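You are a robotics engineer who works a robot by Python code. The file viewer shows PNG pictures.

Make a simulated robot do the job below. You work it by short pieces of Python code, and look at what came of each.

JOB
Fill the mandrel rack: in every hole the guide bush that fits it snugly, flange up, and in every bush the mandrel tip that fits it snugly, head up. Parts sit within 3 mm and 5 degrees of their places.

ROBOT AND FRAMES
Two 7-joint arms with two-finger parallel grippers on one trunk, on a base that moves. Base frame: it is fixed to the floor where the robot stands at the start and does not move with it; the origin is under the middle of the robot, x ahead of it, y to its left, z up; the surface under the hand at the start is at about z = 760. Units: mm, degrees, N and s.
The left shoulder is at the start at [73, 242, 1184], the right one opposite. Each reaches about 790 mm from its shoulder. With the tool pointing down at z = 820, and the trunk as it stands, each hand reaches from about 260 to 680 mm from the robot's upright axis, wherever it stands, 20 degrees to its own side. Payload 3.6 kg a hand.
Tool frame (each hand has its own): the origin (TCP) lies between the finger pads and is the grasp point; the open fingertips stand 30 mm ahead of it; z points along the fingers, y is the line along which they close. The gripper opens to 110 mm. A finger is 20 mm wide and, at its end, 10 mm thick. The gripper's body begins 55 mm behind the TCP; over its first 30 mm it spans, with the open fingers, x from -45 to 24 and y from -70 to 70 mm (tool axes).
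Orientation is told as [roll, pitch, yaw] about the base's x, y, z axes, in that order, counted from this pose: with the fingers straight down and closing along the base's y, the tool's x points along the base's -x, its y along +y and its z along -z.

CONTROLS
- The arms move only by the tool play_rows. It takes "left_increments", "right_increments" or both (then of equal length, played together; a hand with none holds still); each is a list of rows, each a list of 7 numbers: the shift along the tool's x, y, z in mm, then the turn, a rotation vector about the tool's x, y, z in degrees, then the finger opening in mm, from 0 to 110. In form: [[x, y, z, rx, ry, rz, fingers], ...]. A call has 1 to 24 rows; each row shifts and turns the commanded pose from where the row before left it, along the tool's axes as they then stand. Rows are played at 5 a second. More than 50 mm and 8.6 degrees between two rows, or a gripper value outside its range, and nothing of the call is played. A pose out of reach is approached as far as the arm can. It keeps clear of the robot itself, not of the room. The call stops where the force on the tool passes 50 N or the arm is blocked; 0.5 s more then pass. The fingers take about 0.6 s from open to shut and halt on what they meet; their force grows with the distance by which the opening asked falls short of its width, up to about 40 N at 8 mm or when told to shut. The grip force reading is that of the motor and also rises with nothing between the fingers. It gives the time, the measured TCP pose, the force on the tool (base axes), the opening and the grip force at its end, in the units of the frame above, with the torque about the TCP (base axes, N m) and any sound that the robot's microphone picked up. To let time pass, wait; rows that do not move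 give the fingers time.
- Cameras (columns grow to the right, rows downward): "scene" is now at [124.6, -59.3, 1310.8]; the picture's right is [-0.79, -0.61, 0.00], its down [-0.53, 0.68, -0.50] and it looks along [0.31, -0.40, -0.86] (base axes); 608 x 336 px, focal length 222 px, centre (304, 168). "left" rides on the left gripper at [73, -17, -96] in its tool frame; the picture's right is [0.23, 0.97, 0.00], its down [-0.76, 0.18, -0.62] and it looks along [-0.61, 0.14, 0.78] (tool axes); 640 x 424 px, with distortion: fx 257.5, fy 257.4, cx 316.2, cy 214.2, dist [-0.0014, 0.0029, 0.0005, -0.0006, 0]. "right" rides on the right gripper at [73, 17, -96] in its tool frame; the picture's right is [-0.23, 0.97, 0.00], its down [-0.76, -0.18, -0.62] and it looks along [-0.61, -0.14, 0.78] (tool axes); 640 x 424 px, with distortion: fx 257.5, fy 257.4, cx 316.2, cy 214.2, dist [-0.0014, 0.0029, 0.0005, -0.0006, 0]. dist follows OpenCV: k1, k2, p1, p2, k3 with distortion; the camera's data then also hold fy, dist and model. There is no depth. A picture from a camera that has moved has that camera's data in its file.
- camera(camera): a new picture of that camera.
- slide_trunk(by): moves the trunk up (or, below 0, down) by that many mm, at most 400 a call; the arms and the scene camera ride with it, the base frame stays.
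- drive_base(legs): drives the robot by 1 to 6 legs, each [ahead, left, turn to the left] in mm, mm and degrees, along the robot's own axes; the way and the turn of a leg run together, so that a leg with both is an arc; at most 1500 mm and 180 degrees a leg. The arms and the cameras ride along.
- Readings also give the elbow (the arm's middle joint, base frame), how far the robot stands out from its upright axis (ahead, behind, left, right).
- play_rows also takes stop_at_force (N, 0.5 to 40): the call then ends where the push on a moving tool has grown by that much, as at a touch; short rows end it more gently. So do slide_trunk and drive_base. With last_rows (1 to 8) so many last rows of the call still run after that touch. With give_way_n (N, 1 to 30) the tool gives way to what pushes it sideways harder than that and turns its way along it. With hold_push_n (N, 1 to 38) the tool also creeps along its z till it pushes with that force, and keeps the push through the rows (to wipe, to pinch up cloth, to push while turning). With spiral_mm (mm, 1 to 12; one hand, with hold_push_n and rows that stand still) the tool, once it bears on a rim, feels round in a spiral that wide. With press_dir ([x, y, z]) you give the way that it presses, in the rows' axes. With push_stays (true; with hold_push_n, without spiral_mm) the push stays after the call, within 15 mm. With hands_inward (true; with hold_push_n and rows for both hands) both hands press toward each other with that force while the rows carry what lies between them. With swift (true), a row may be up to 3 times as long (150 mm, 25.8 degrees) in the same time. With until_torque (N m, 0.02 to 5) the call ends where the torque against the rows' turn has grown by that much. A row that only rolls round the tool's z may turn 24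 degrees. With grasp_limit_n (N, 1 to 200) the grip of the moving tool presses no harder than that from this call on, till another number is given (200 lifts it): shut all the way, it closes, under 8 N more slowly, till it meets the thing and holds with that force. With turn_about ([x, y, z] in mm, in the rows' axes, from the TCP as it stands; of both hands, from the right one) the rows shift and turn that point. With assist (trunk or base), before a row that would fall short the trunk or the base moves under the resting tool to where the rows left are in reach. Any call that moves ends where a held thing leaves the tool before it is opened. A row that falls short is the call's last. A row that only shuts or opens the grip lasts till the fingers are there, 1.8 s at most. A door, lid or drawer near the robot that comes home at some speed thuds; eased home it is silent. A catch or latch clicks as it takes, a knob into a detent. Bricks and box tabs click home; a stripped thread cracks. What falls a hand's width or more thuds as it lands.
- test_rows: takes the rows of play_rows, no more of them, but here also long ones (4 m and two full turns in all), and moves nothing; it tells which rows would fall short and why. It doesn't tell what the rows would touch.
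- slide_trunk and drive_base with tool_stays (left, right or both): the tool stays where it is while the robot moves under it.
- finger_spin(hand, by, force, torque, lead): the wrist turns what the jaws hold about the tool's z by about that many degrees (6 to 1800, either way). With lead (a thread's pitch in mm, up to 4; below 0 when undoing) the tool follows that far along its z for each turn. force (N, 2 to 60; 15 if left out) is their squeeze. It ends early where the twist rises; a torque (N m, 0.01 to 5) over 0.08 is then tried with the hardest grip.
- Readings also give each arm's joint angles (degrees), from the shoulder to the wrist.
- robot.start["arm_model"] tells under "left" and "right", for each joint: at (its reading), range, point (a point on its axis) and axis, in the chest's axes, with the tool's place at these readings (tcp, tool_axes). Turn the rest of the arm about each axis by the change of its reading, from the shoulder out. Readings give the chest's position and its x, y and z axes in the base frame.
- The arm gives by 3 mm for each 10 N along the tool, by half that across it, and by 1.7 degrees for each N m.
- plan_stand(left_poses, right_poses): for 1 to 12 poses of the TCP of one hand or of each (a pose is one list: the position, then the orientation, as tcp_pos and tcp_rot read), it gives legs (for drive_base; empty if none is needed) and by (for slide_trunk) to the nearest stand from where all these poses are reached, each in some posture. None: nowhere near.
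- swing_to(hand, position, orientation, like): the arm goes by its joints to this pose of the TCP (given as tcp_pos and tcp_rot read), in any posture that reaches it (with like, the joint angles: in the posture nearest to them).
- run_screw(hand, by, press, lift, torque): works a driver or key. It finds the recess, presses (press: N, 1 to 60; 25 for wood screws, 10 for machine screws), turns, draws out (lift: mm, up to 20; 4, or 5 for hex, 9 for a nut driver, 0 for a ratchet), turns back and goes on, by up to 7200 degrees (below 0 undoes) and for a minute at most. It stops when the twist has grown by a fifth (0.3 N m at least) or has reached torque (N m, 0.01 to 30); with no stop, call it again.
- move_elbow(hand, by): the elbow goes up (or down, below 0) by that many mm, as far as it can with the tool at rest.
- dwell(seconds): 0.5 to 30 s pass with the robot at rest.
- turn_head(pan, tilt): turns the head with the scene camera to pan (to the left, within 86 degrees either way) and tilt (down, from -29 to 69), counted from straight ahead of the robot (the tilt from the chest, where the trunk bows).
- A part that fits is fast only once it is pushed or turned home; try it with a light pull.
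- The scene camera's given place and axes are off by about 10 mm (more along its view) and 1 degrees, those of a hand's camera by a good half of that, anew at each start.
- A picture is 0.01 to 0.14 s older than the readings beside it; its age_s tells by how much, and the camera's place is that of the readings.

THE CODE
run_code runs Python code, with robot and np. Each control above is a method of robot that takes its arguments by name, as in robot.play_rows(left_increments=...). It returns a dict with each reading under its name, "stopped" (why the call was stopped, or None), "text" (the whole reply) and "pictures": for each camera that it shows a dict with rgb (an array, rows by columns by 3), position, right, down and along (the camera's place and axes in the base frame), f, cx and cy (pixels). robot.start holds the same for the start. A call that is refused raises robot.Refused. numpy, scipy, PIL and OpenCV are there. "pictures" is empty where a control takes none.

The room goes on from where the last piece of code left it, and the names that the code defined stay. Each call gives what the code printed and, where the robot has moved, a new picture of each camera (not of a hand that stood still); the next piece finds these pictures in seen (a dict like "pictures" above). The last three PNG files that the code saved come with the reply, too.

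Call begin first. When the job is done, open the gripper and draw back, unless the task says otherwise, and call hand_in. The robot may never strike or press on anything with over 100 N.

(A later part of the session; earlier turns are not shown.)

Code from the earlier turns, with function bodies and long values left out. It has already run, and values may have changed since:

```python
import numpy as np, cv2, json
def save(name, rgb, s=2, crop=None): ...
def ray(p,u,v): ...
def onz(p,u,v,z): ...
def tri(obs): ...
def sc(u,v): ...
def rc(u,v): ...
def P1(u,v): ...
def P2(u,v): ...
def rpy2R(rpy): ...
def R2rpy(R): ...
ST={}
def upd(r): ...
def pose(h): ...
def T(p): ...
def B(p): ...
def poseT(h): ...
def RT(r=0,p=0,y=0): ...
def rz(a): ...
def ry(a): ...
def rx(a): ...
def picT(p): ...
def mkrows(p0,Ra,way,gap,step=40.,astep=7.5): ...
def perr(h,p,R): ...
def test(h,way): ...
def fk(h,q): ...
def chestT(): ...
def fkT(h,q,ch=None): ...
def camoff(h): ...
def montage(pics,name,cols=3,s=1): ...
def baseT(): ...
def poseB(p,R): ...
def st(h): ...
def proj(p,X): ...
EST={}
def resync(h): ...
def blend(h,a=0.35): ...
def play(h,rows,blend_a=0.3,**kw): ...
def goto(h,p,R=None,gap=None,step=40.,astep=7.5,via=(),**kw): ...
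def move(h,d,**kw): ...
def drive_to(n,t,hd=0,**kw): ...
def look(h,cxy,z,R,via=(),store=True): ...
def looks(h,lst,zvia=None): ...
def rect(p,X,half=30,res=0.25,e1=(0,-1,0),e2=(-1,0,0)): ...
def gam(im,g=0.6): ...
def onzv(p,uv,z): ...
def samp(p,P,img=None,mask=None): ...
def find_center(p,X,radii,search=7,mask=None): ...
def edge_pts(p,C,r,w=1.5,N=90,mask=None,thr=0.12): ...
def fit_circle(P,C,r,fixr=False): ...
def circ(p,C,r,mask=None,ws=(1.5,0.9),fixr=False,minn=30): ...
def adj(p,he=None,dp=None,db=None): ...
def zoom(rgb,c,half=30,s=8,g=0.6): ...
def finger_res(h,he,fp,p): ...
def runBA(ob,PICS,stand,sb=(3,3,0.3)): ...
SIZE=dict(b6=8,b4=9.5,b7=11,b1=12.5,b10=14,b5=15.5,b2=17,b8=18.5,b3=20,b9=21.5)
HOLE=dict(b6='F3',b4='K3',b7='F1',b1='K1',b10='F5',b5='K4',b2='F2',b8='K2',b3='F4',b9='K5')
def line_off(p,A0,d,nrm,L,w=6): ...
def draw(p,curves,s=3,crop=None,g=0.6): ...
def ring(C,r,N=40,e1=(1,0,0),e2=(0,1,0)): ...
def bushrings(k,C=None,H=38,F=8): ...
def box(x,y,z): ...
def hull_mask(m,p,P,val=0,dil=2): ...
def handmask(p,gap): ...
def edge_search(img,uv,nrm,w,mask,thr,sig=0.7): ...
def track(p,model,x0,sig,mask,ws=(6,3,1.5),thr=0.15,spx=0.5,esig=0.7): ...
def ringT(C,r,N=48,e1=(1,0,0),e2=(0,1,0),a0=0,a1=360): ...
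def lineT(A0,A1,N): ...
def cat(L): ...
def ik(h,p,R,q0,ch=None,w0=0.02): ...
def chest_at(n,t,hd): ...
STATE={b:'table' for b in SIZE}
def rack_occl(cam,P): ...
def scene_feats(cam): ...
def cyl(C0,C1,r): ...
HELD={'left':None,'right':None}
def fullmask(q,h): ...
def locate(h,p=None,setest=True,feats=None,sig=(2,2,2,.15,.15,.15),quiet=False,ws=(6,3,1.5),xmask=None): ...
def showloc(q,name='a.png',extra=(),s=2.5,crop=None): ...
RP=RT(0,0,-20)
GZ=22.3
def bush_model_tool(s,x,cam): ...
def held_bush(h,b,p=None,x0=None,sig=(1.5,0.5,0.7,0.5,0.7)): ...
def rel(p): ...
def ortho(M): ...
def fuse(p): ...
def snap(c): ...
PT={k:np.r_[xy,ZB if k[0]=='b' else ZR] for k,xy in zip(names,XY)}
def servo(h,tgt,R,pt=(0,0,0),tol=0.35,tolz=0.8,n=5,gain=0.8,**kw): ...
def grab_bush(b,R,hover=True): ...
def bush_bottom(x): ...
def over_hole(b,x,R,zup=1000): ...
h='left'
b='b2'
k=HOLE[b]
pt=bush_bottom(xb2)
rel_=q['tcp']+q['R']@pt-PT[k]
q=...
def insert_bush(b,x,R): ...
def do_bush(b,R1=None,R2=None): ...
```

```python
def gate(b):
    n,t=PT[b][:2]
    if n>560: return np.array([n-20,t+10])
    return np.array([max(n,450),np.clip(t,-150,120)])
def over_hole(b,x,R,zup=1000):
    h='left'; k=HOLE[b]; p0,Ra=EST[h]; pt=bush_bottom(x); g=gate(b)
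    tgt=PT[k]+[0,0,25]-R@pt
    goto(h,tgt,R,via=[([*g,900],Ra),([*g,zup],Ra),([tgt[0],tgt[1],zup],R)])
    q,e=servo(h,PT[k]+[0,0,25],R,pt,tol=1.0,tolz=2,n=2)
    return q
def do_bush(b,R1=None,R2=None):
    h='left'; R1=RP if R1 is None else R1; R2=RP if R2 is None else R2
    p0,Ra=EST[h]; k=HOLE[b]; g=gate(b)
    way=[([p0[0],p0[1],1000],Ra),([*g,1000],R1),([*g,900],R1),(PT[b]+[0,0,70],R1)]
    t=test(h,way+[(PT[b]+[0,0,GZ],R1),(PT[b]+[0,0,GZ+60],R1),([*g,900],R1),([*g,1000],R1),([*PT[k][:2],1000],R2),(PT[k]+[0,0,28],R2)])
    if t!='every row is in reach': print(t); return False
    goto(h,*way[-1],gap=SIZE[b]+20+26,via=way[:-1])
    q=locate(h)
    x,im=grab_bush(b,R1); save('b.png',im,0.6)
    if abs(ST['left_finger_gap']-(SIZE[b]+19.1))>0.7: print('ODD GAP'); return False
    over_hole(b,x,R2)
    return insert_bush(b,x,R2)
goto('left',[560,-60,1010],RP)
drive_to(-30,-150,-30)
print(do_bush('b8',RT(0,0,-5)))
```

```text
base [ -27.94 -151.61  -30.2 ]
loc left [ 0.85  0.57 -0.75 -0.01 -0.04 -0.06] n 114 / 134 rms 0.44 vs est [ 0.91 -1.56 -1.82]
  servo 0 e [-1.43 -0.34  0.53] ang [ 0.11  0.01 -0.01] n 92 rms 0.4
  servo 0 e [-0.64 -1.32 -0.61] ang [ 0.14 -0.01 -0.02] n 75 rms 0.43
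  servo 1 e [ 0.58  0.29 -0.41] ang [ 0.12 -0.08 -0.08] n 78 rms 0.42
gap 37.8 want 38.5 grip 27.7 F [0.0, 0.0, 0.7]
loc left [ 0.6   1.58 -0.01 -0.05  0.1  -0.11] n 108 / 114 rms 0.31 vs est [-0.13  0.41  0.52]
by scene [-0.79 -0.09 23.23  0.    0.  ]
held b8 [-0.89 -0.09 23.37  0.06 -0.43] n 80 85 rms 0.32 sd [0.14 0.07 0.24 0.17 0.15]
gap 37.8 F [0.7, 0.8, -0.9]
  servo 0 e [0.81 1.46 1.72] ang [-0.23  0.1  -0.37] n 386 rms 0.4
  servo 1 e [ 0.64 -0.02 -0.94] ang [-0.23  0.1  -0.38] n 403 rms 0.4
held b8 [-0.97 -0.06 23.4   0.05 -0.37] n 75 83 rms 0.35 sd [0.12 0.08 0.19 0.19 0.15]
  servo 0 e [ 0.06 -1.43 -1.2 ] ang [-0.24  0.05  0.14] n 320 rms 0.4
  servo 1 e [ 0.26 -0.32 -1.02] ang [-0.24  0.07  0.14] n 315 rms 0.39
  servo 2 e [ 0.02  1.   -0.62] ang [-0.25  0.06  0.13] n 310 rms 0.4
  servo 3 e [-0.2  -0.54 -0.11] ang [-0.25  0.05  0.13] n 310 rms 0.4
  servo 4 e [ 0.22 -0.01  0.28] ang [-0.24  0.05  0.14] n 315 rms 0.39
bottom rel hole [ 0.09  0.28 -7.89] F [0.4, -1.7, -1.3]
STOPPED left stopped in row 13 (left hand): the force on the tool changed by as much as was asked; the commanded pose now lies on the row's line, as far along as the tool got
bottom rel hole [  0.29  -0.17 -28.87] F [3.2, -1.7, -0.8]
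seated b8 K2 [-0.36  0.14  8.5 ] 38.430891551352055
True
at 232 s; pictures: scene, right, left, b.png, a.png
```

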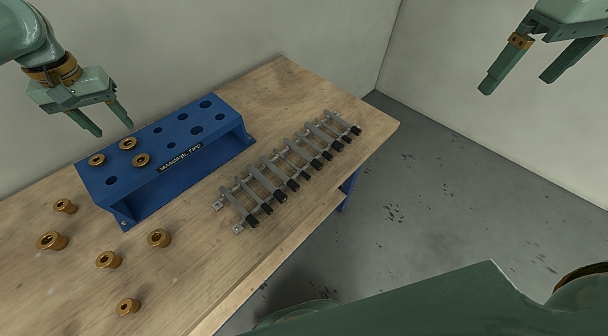

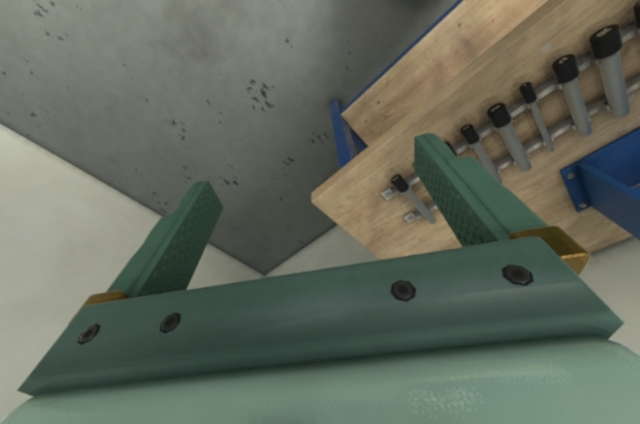

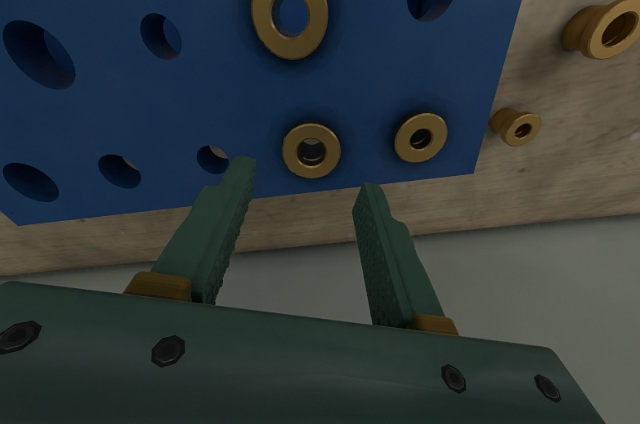

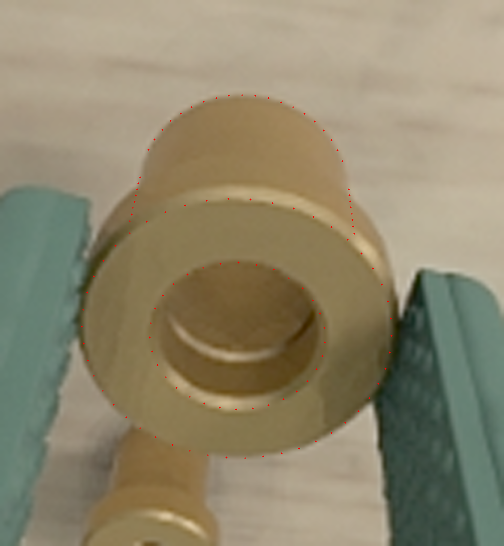

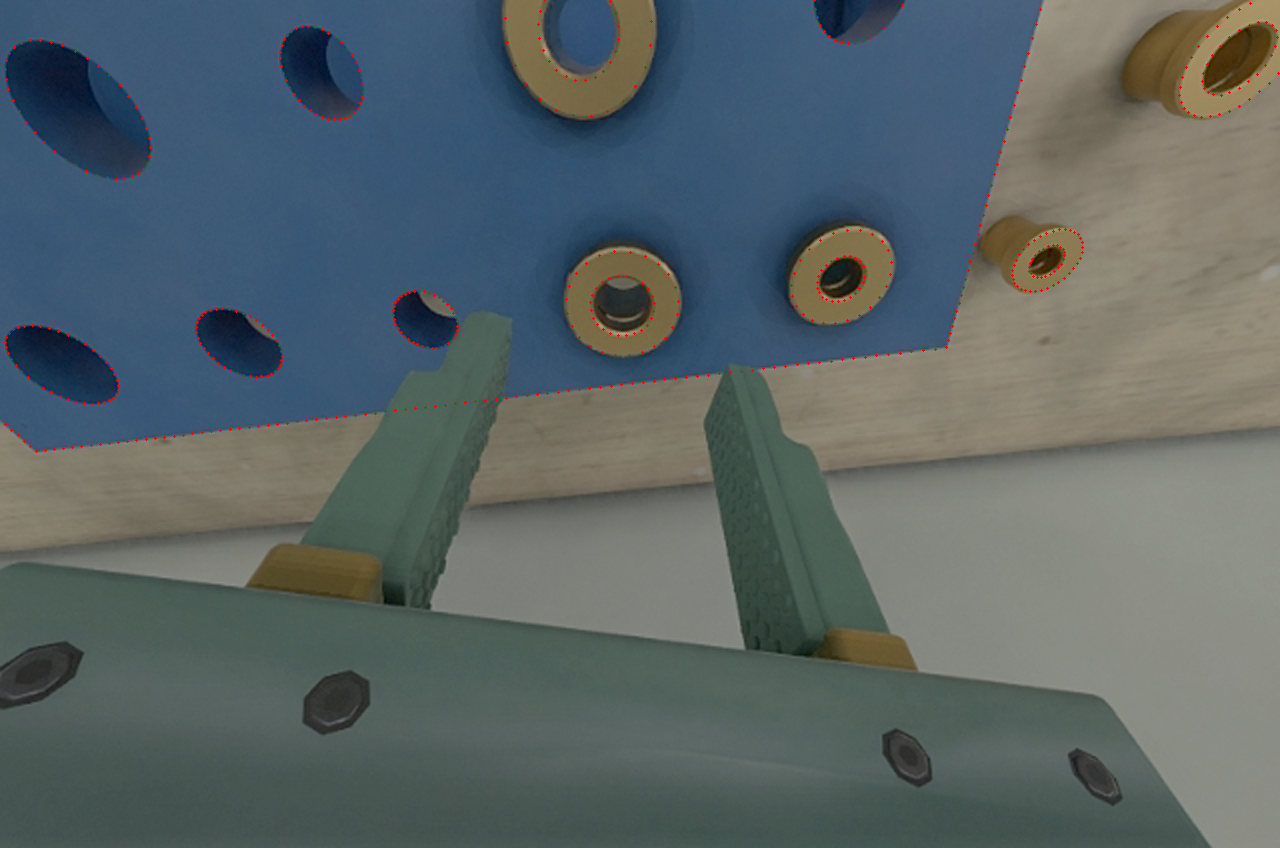

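```python
BF=8.6
print(do_bush('b7',RT(0,0,-20)))
```

```text
loc left [ 0.22  0.14 -1.78  0.03  0.15 -0.02] n 122 / 140 rms 0.41 vs est [0.15 2.04 0.32]
  servo 0 e [ 0.06 -0.76 -1.32] ang [-0.05 -0.25 -0.22] n 106 rms 0.39
  servo 0 e [-0.33  0.27  0.48] ang [ 0.01 -0.15  0.29] n 99 rms 0.34
gap 29.9 want 31 grip 27.7 F [0.1, -0.6, 0.7]
loc left [-0.01  1.28  0.33  0.04  0.05 -0.13] n 81 / 86 rms 0.33 vs est [-0.23  0.22  0.2 ]
by scene [ 0.03  0.03 22.02  0.    0.  ]
held b7 [ 0.46 -0.07 21.38 -0.13 -0.53] n 86 89 rms 0.25 sd [0.17 0.07 0.27 0.16 0.16]
gap 29.9 F [-0.2, -0.2, -1.0]
  off left [ 2.34  1.76 -4.59]
  servo 0 e [-1.72 -1.26  5.3 ] ang [-0.22  0.59 -0.45] n 369 rms 0.49
  servo 1 e [ 0.2  -0.38 -2.22] ang [0.22 0.   0.14] n 394 rms 0.46
  servo 2 e [-1.18  0.8  -0.7 ] ang [0.22 0.04 0.15] n 398 rms 0.49
held b7 [ 0.55 -0.11 21.24 -0.19 -0.42] n 76 82 rms 0.31 sd [0.14 0.07 0.22 0.18 0.16]
  servo 0 e [ 1.3   1.01 -1.58] ang [-0.15 -0.34  0.14] n 306 rms 0.51
  servo 1 e [ 0.88  1.16 -0.84] ang [-0.15 -0.34  0.12] n 302 rms 0.5
  servo 2 e [0.45 0.02 0.14] ang [-0.15 -0.34  0.14] n 306 rms 0.5
  servo 3 e [-0.65 -0.37  0.05] ang [-0.14 -0.37  0.13] n 301 rms 0.51
  servo 4 e [ 0.35 -0.11 -0.08] ang [-0.15 -0.35  0.12] n 307 rms 0.5
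  servo 5 e [-0.09  0.13  0.92] ang [-0.15 -0.34  0.14] n 304 rms 0.5
bottom rel hole [ 0.31  0.11 -8.87] F [1.0, -2.3, -1.1]
bottom rel hole [  0.87  -0.34 -28.86] F [-0.8, 2.1, 4.3]
seated b7 F1 [ 0.35 -0.35  8.5 ] 30.847090103651112
True
at 265 s; pictures: scene, left, b.png, a.png
```

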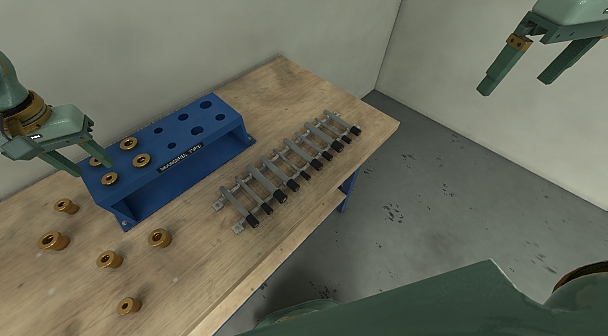

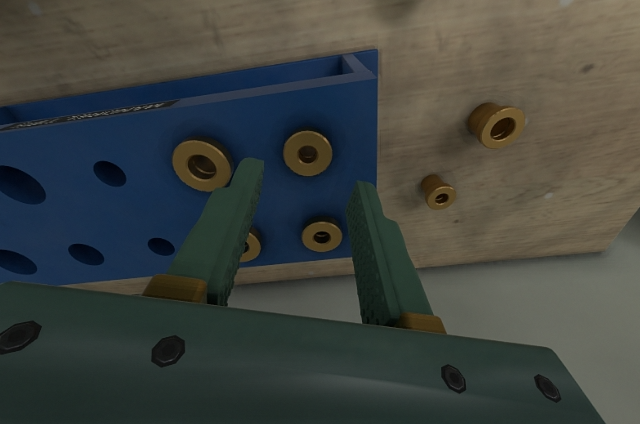

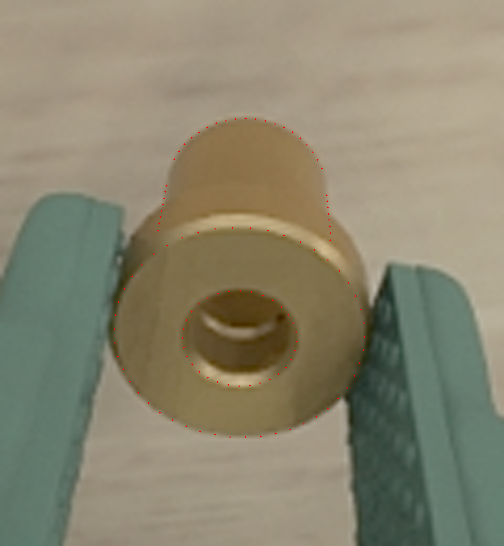

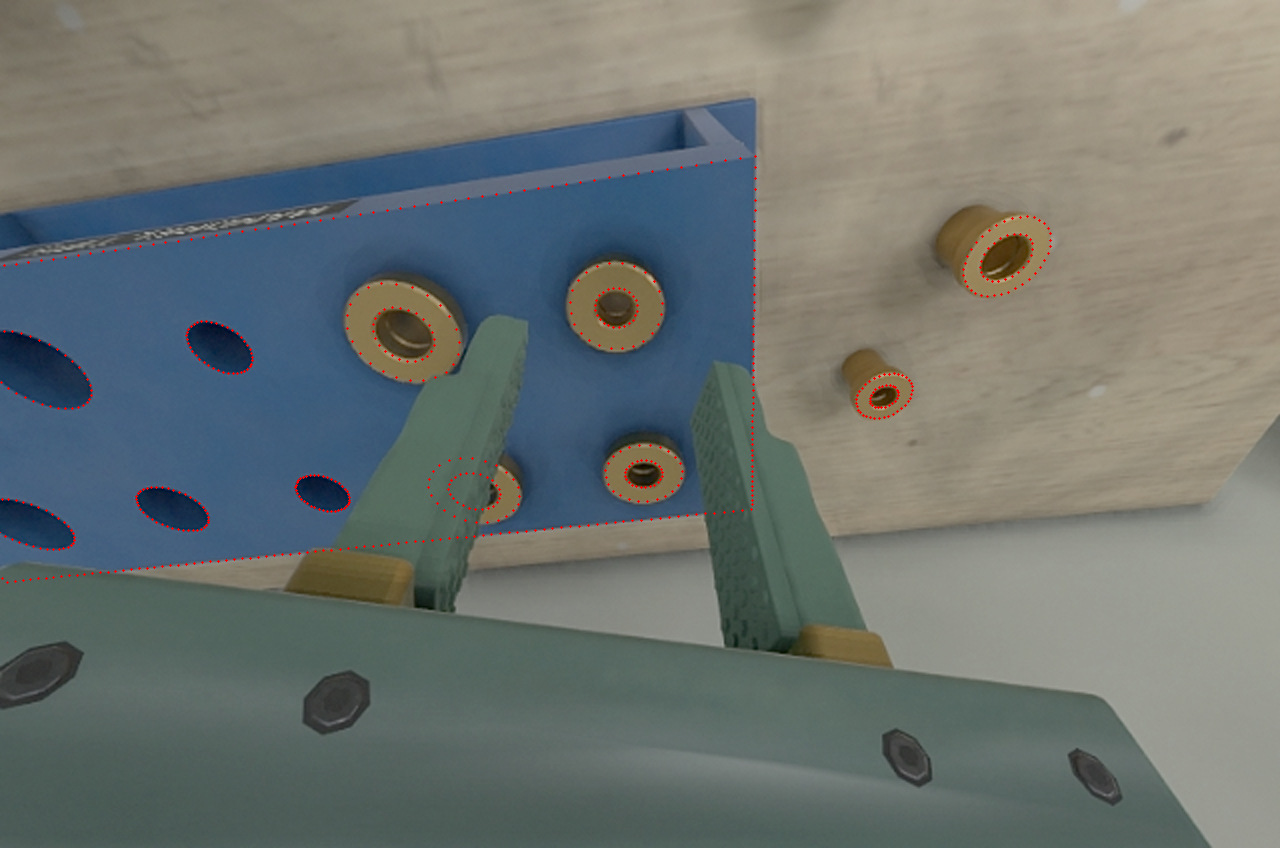

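```python
print(do_bush('b6',RT(0,0,-20)))
```

```text
loc left [ 0.16 -0.19 -0.44  0.01  0.09 -0.12] n 123 / 142 rms 0.41 vs est [ 1.08  0.07 -1.75]
  servo 0 e [ 0.6   0.43 -1.31] ang [0.01 0.11 0.08] n 91 rms 0.39
  servo 0 e [-0.3   1.14  0.81] ang [ 0.17  0.08 -0.29] n 79 rms 0.35
  servo 1 e [ 0.31  0.5  -0.05] ang [ 0.12  0.17 -0.35] n 77 rms 0.31
gap 27.4 want 28 grip 27.1 F [0.2, 0.6, -0.3]
loc left [-1.81  0.54  0.68 -0.14  0.07  0.  ] n 49 / 60 rms 0.48 vs est [-0.84  0.91  1.06]
by scene [-1.17  0.07 23.41  0.    0.  ]
held b6 [-0.66 -0.02 22.44 -0.08 -0.26] n 88 90 rms 0.22 sd [0.19 0.07 0.29 0.17 0.16]
gap 27.4 F [-0.6, 0.6, -1.6]
  servo 0 e [-1.25  0.25 -2.2 ] ang [ 0.12 -0.2   0.12] n 401 rms 0.47
  servo 1 e [ 0.47 -0.37  0.1 ] ang [ 0.1  -0.2   0.11] n 397 rms 0.47
held b6 [-0.48 -0.03 22.17 -0.17 -0.17] n 81 87 rms 0.3 sd [0.15 0.07 0.23 0.17 0.16]
  servo 0 e [ 0.2  -0.18 -0.19] ang [ 0.1  -0.24  0.13] n 382 rms 0.42
bottom rel hole [-0.45  0.28 -8.29] F [1.6, -0.4, -1.7]
STOPPED left stopped in row 13 (left hand): the force on the tool changed by as much as was asked; the commanded pose now lies on the row's line, as far along as the tool got
bottom rel hole [ -0.29   0.33 -28.24] F [2.3, -1.4, -0.4]
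seated b6 F3 [-0.4   0.26  8.5 ] 27.779402646830555
True
at 292 s; pictures: scene, left, b.png, a.png
```

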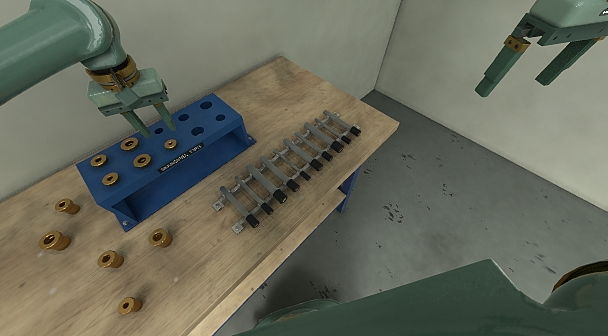

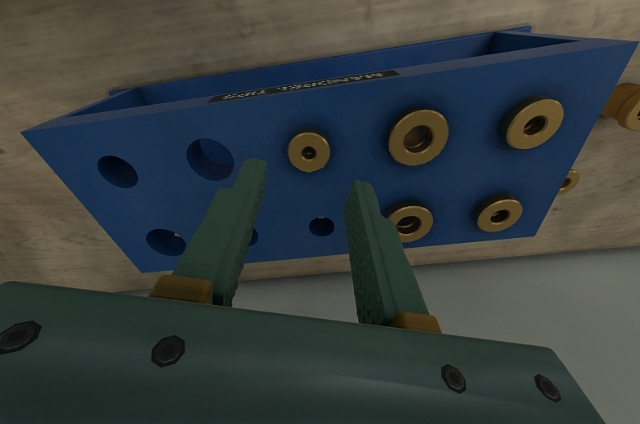

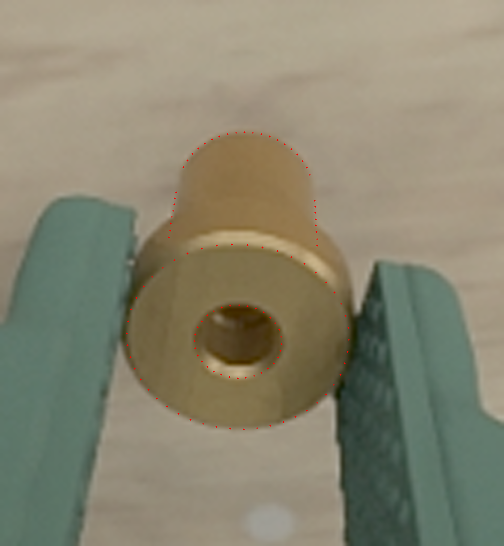

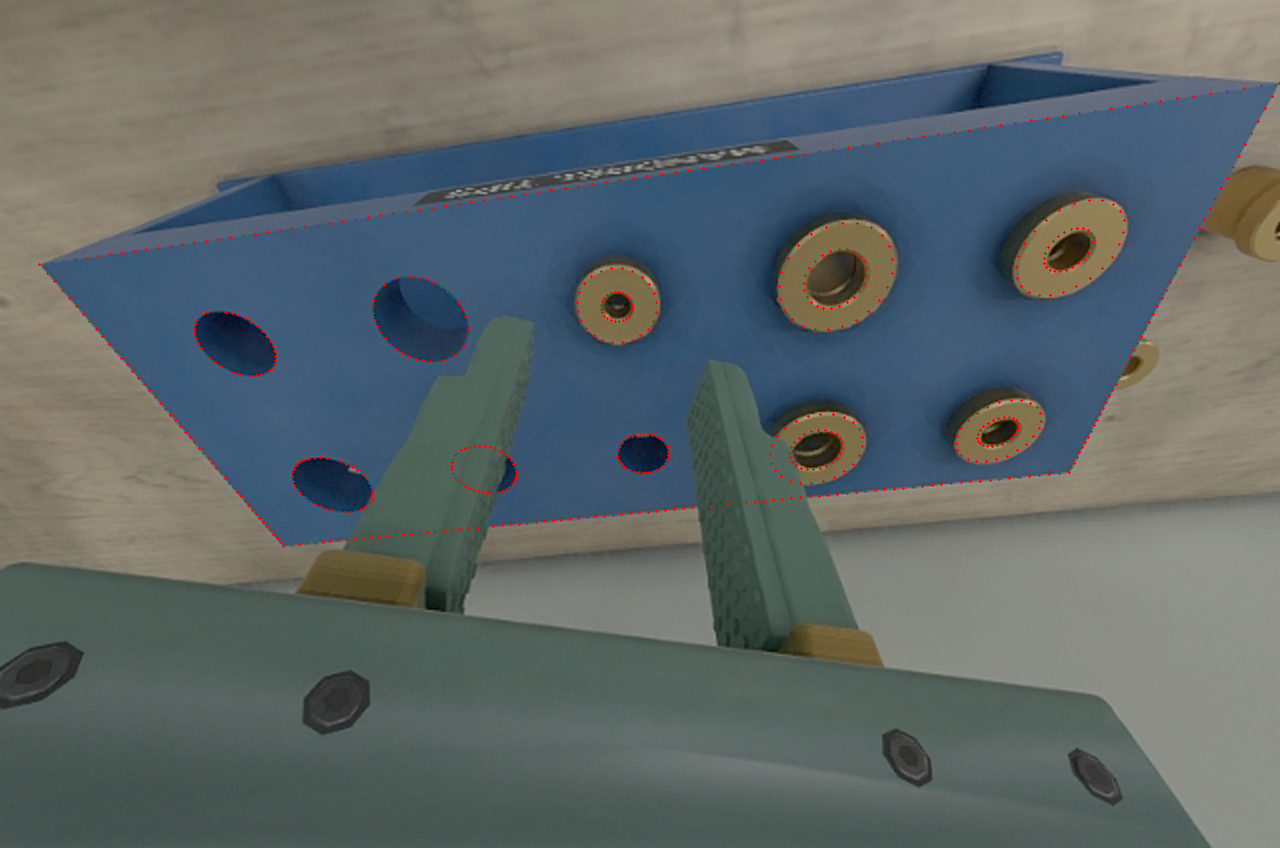

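```python
print(ST['chest position'],ST['trunk travel left (down, up)'])
print(do_bush('b4',RT(0,0,-20)))
```

```text
[-50.2, -167.5, 1192.1] [-305.0, 458.0]
left hand would fall short: row 4, 6 (row 4: joint 4 at its end (1 is at the shoulder); short by 5.0 mm and 0.0 degrees; another posture of the arm reaches the last pose; with assist the robot looks for a place from which the rows are in reach)
False
at 292 s; pictures: scene
```

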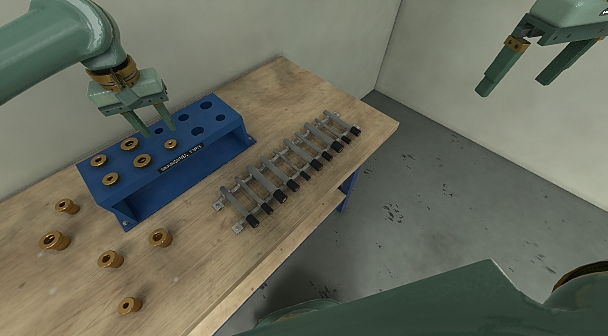

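```python
goto('left',[540,-100,1010],RP)
drive_to(-32,-275,-30)
print(do_bush('b4',RT(0,0,-20)))
```

```text
base [ -36.3  -268.66  -30.4 ]
loc left [ 0.66 -0.7  -1.07 -0.01 -0.01 -0.09] n 59 / 95 rms 0.65 vs est [-1.1  -0.15 -1.16]
  servo 0 e [ 0.56 -0.83 -0.92] ang [-0.1   0.1   0.52] n 60 rms 0.52
  servo 0 e [-1.07 -0.9   2.74] ang [-0.02 -0.05 -0.24] n 50 rms 0.38
  servo 1 e [-1.74  0.96  0.12] ang [-0.01 -0.08 -0.27] n 54 rms 0.37
  servo 2 e [-0.12  0.79 -1.37] ang [-0.05 -0.09 -0.27] n 47 rms 0.36
  servo 3 e [-0.69  0.45 -0.19] ang [ 0.01 -0.15 -0.26] n 53 rms 0.37
  servo 4 e [-0.28 -0.08 -0.67] ang [-0.05 -0.11 -0.26] n 51 rms 0.41
gap 28.3 want 29.5 grip 28.2 F [0.4, 0.0, 0.2]
loc left [ 0.16 -0.03 -1.32  0.01 -0.03  0.01] n 46 / 46 rms 0.23 vs est [-0.11  0.08 -0.24]
by scene [ 0.04 -0.19 22.73  0.    0.  ]
held b4 [-0.2  -0.12 23.1   0.   -0.67] n 84 88 rms 0.27 sd [0.18 0.07 0.29 0.16 0.16]
gap 28.3 F [-0.6, -0.3, -1.8]
  off left [0.06 3.68 3.49]
  servo 0 e [-0.18 -3.56 -2.84] ang [-0.1  -0.24 -0.32] n 317 rms 0.39
  servo 1 e [-0.69 -0.47  0.14] ang [-0.11 -0.27 -0.3 ] n 307 rms 0.39
held b4 [-0.25 -0.04 23.23  0.09 -0.55] n 70 75 rms 0.32 sd [0.15 0.08 0.23 0.19 0.18]
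  servo 0 e [-0.02  1.86 -1.5 ] ang [0.22 0.05 0.19] n 251 rms 0.41
  servo 1 e [ 1.    0.51 -0.18] ang [0.22 0.05 0.18] n 259 rms 0.38
  servo 2 e [-0.17  0.14 -0.27] ang [0.23 0.04 0.2 ] n 249 rms 0.41
bottom rel hole [ 0.68  0.12 -8.1 ] F [-1.3, -0.8, -1.2]
STOPPED left stopped in row 13 (left hand): the force on the tool changed by as much as was asked; the commanded pose now lies on the row's line, as far along as the tool got
bottom rel hole [  0.21  -0.29 -28.21] F [3.5, 0.3, -0.7]
seated b4 K3 [-0.32 -0.25  8.5 ] 29.37544850420605
True
at 328 s; pictures: scene, right, left, b.png, a.png
```

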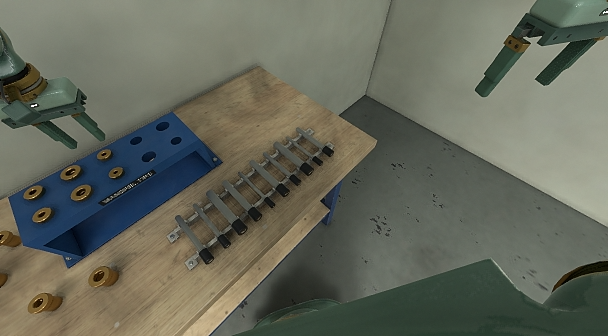

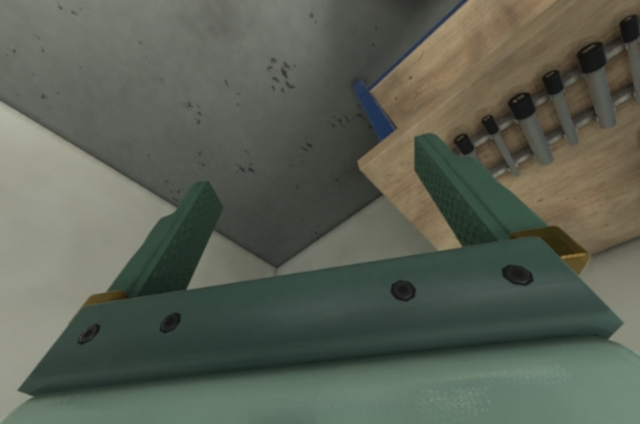

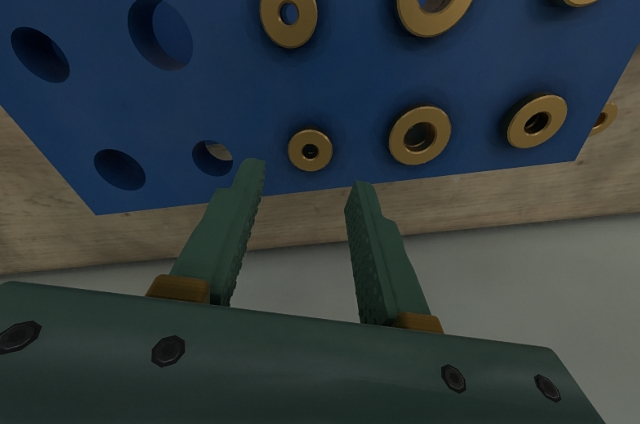

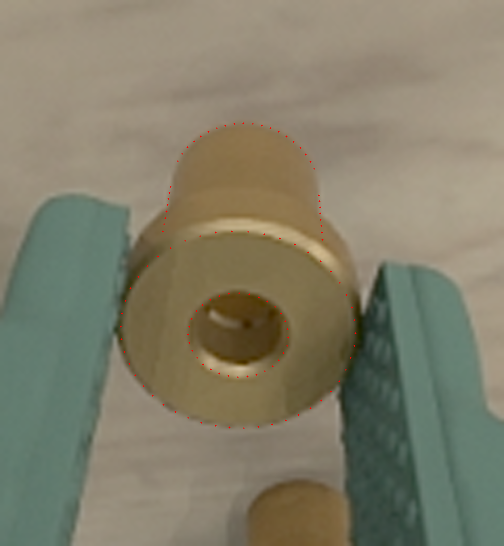

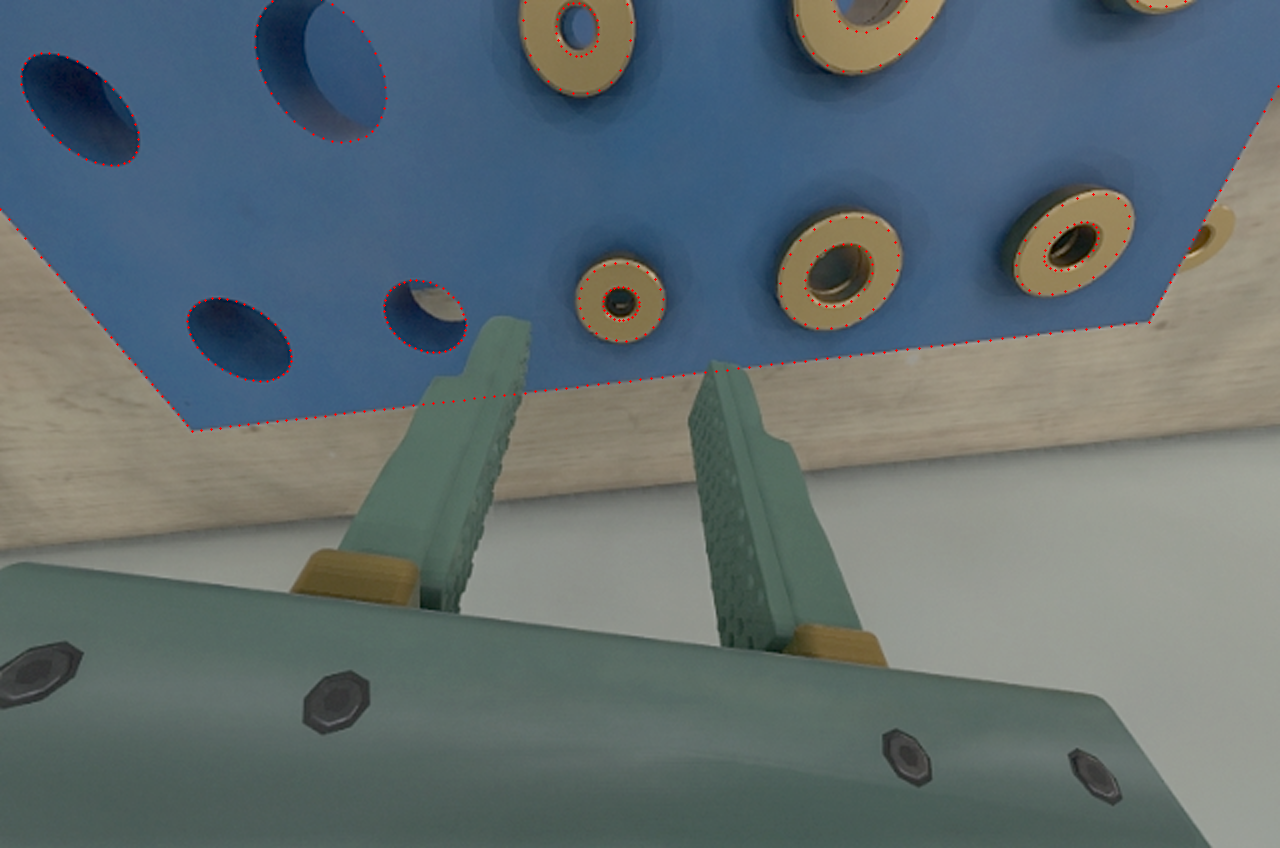

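```python
print(do_bush('b3',RT(0,0,-10)))
```

```text
loc left [ 0.11  0.16 -0.27  0.12 -0.06 -0.04] n 93 / 118 rms 0.5 vs est [ 1.39  0.1  -0.41]
  servo 0 e [1.   0.67 2.15] ang [ 0.41 -0.17 -0.21] n 87 rms 0.35
  servo 0 e [1.11 0.3  0.32] ang [-0.35 -0.22 -0.17] n 93 rms 0.34
  servo 1 e [-0.63 -1.04 -0.36] ang [-0.32 -0.16 -0.19] n 87 rms 0.33
  servo 2 e [-0.81  0.75 -0.07] ang [-0.3  -0.19 -0.18] n 91 rms 0.35
  servo 3 e [-0.12 -0.24  0.06] ang [-0.3  -0.17 -0.19] n 91 rms 0.38
gap 39.1 want 40 grip 28.1 F [0.9, -0.4, 1.0]
loc left [-1.29 -0.64 -0.53  0.18 -0.01 -0.1 ] n 83 / 89 rms 0.32 vs est [-0.43 -0.16  0.27]
by scene [-0.32 -0.1  22.51  0.    0.  ]
held b3 [-0.35 -0.02 22.5   0.3  -0.68] n 78 81 rms 0.27 sd [0.13 0.07 0.22 0.17 0.15]
gap 39.1 F [0.0, 0.1, -1.1]
  servo 0 e [-0.95 -2.99 -1.91] ang [ 0.32 -0.33 -0.06] n 319 rms 0.43
  servo 1 e [-0.98  0.12 -1.52] ang [ 0.3  -0.34 -0.07] n 308 rms 0.44
held b3 [-0.29 -0.03 22.29  0.32 -0.5 ] n 75 84 rms 0.36 sd [0.11 0.08 0.18 0.18 0.15]
  servo 0 e [ 2.22  0.45 -0.27] ang [-0.1  -0.03 -0.07] n 305 rms 0.43
  servo 1 e [0.33 0.77 0.87] ang [-0.1  -0.05 -0.08] n 307 rms 0.42
  servo 2 e [-0.18 -0.48  0.04] ang [-0.09 -0.01 -0.08] n 300 rms 0.43
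  servo 3 e [0.12 0.66 0.21] ang [-0.08 -0.01 -0.07] n 302 rms 0.43
  servo 4 e [-0.64  1.7   0.32] ang [-0.03  0.44 -0.06] n 316 rms 0.45
  servo 5 e [ 0.14 -1.32 -1.84] ang [-0.09 -0.01 -0.05] n 308 rms 0.41
  servo 6 e [ 0.09 -0.07 -0.21] ang [-0.09 -0.02 -0.07] n 297 rms 0.43
bottom rel hole [ 0.11 -0.1  -9.74] F [0.2, 0.1, -1.9]
STOPPED left stopped in row 12 (left hand): the force on the tool changed by as much as was asked; the commanded pose now lies on the row's line, as far along as the tool got
bottom rel hole [  0.73   0.16 -28.56] F [0.4, -2.3, -0.2]
seated b3 F4 [-0.18  0.65  8.5 ] 39.97684915242465
True
at 361 s; pictures: scene, left, b.png, a.png
```

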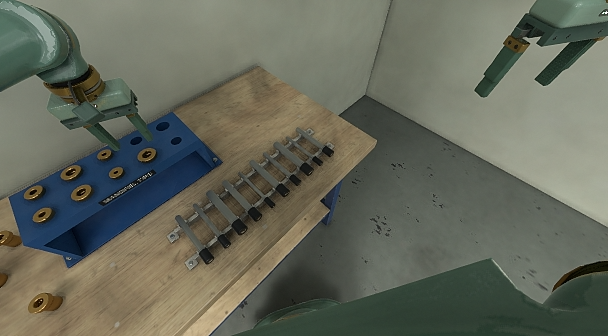

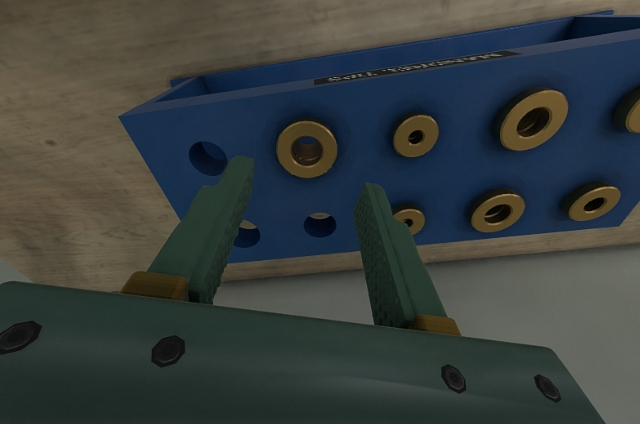

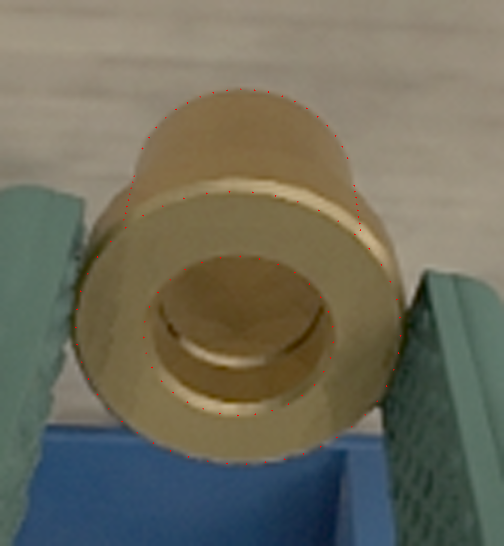

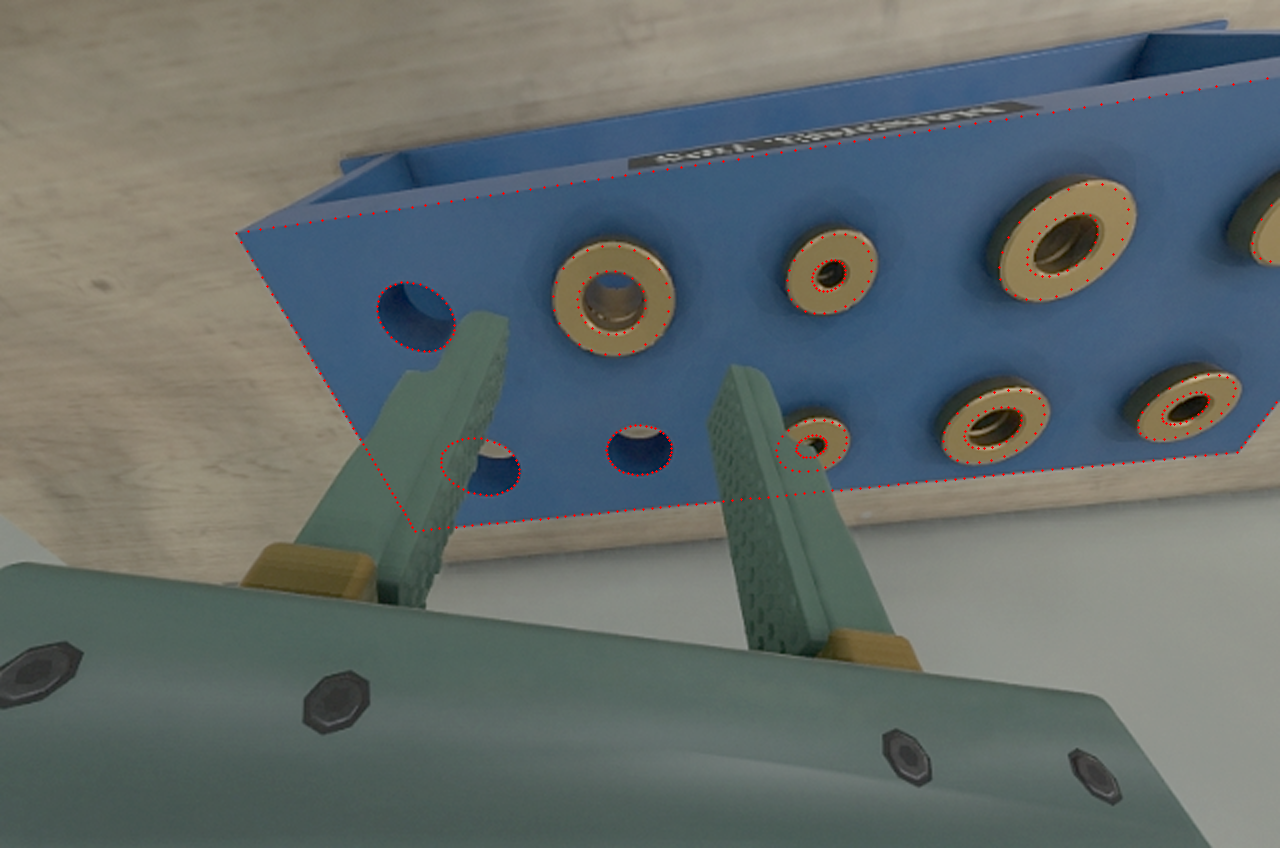

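```python
print(do_bush('b5',RT(0,0,-28)))
```

```text
loc left [ 0.06  0.31 -1.21  0.1  -0.09  0.12] n 43 / 57 rms 0.54 vs est [ 0.01 -2.95 -2.44]
  servo 0 e [-0.75  0.33 -0.45] ang [ 0.15 -0.02  0.33] n 50 rms 0.48
  servo 0 e [-0.87  0.12 -1.  ] ang [ 0.1   0.07 -0.03] n 46 rms 0.46
  servo 1 e [-0.02 -1.11 -0.08] ang [ 0.05  0.03 -0.14] n 47 rms 0.46
  servo 2 e [ 0.55 -0.22  0.18] ang [ 0.09 -0.01 -0.05] n 45 rms 0.48
gap 34.7 want 35.5 grip 27.1 F [-0.5, -1.1, 0.1]
loc left [-1.12 -0.75 -0.09  0.18 -0.19 -0.04] n 54 / 65 rms 0.49 vs est [-0.08  0.13  0.81]
by scene [-0.7  -0.   22.94  0.    0.  ]
held b5 [-0.58  0.02 22.75 -0.14 -0.52] n 85 88 rms 0.26 sd [0.15 0.07 0.24 0.17 0.15]
gap 34.7 F [0.1, -0.4, -2.1]
STOPPED left stopped in row 5 (left hand): the held thing left the tool; the commanded pose is now the measured one
  servo 0 e [ 169.14 -317.74   -0.08] ang [0.12 0.05 7.8 ] n 99 rms 0.58
  servo 1 e [ 1.09  0.6  -2.8 ] ang [-0.15  0.18 -0.13] n 253 rms 0.44
  servo 2 e [ 0.29 -0.34  0.08] ang [-0.16  0.18 -0.13] n 250 rms 0.44
held b5 [ 0.05  0.11 22.75 -0.19 -0.43] n 11 14 rms 0.54 sd [0.32 0.21 0.3  0.35 0.48]
  servo 0 e [ 0.97  0.04 -0.49] ang [ 0.12 -0.12 -0.16] n 219 rms 0.41
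  servo 1 e [-1.17  0.52  0.73] ang [ 0.35 -0.12 -0.01] n 224 rms 0.38
  servo 2 e [ 0.92 -0.03 -0.38] ang [ 0.12 -0.12 -0.17] n 219 rms 0.41
  servo 3 e [-0.61 -0.08 -0.24] ang [ 0.12 -0.14 -0.19] n 212 rms 0.4
  servo 4 e [-0.53 -0.1  -0.23] ang [ 0.13 -0.14 -0.16] n 215 rms 0.42
  servo 5 e [ 0.27 -0.32  0.51] ang [ 0.14 -0.16 -0.16] n 216 rms 0.41
  servo 6 e [-0.36  0.23  0.62] ang [ 0.35 -0.11  0.01] n 227 rms 0.38
bottom rel hole [ 0.39 -0.86 -8.25] F [0.7, 0.5, -0.2]
bottom rel hole [ -0.28  -0.61 -32.55] F [0.1, -0.3, 0.3]
STOPPED left stopped in row 3 (left hand): the force on the tool passed its limit at 56 N (the readings are from after the stop); the commanded pose is now the measured one
True
at 400 s; hardest force stop 56 N; pictures: scene, left, b.png, a.png
```

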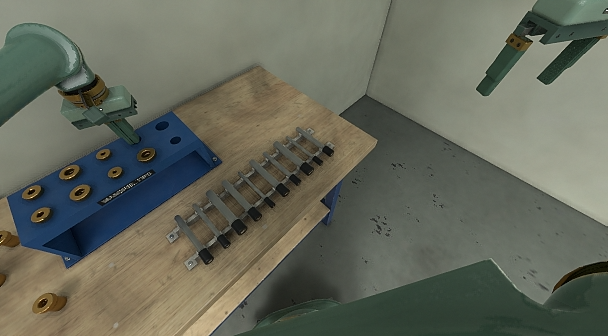

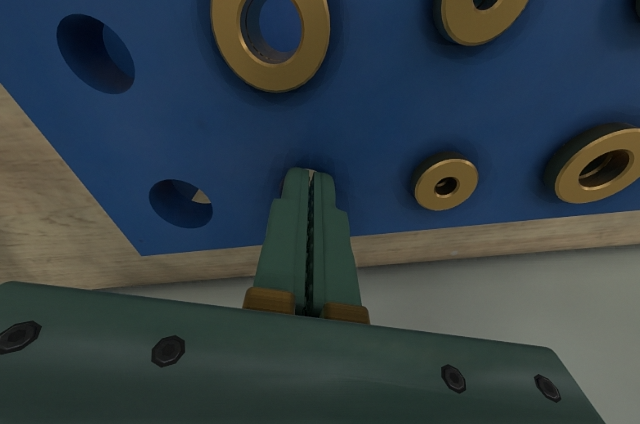

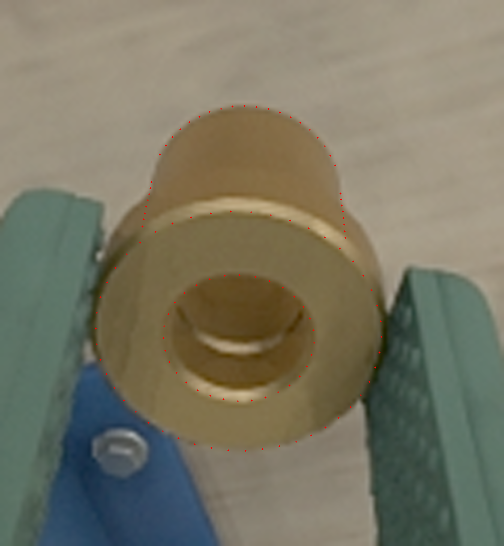

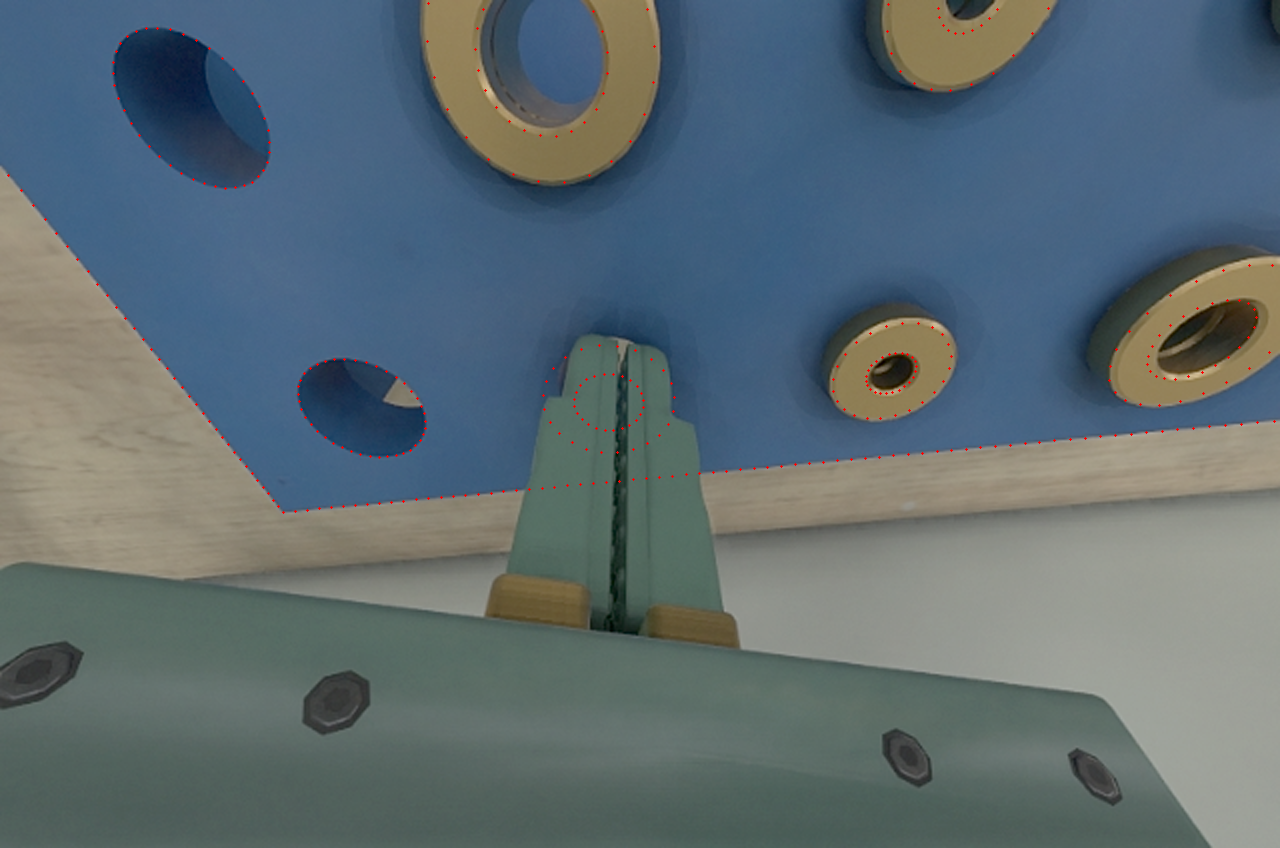

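```python
STATE['b5']='lost'; HELD['left']=None
r=upd(robot.dwell(seconds=0.5)); print(ST['left_finger_gap'],ST['left_grip_force'],ST['left_ft_force'],st('left'))
play('left',[[0,0,0,0,0,0,0]],blend_a=1); r=upd(robot.dwell(seconds=0.5)); print(ST['left_finger_gap'],ST['left_grip_force'],ST['left_ft_force'],st('left'))
resync('left')
r=move('left',[0,0,14],step=2,stop_at_force=10); print(ST['left_finger_gap'],ST['left_ft_force'],st('left'))
if not r['stopped']:
    move('left',[0,0,70])
    print(st('left'))
```

```text
0.5 0.0 [0.4, 0.2, -0.4] [ 633.25 -329.79  921.7    -0.3    -0.2   -20.1 ]
0.5 0.0 [0.1, -0.3, -0.6] [ 632.61 -330.59  922.5    -0.3    -0.3   -20.1 ]
0.5 [-0.3, -0.3, 0.2] [ 632.72 -330.87  936.     -0.3    -0.3   -20.1 ]
[ 633.61 -330.94 1004.1    -0.4    -0.4   -20.1 ]
at 405 s; pictures: scene, left
```

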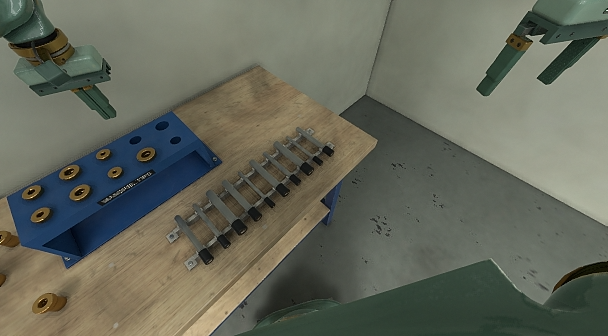

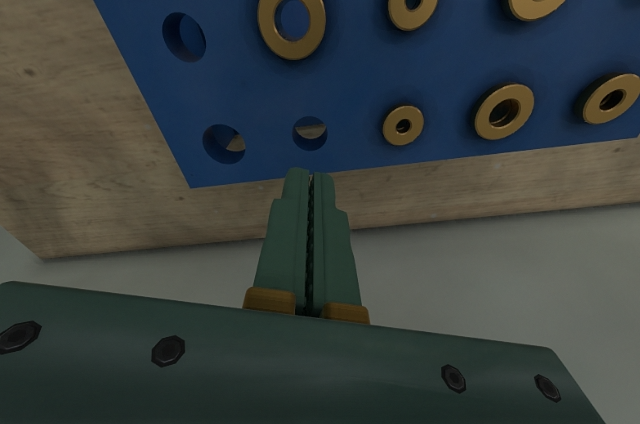

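```python
_play=play
def play(h,rows,blend_a=0.3,**kw):
    r=_play(h,rows,blend_a,**kw)
    if r['stopped'] and not ('as much as was asked' in r['stopped']) and 'hold_push_n' not in kw:
        raise RuntimeError(r['text'])
    snd=[l for l in r['text'].split('\n') if 'sound' in l or 'heard' in l]
    if snd: print(snd)
    return r
play('left',[[0,0,0,0,0,0,110]])
goto('left',[500,-10,1010],RT(0,15,-10))
goto('left',[480,0,900],RT(0,15,-10))
q=locate('left'); LB=[q]
save('a.png',gam(q['rgb']),2)
```

```text
off left [-3.74 -1.    4.3 ]
  off left [ 4.08  3.92 -2.4 ]
loc left [-1.79  0.06 -0.64  0.01  0.02  0.01] n 37 / 56 rms 0.6 vs est [-0.82 -0.21 -0.07]
at 410 s; pictures: scene, left, a.png
```

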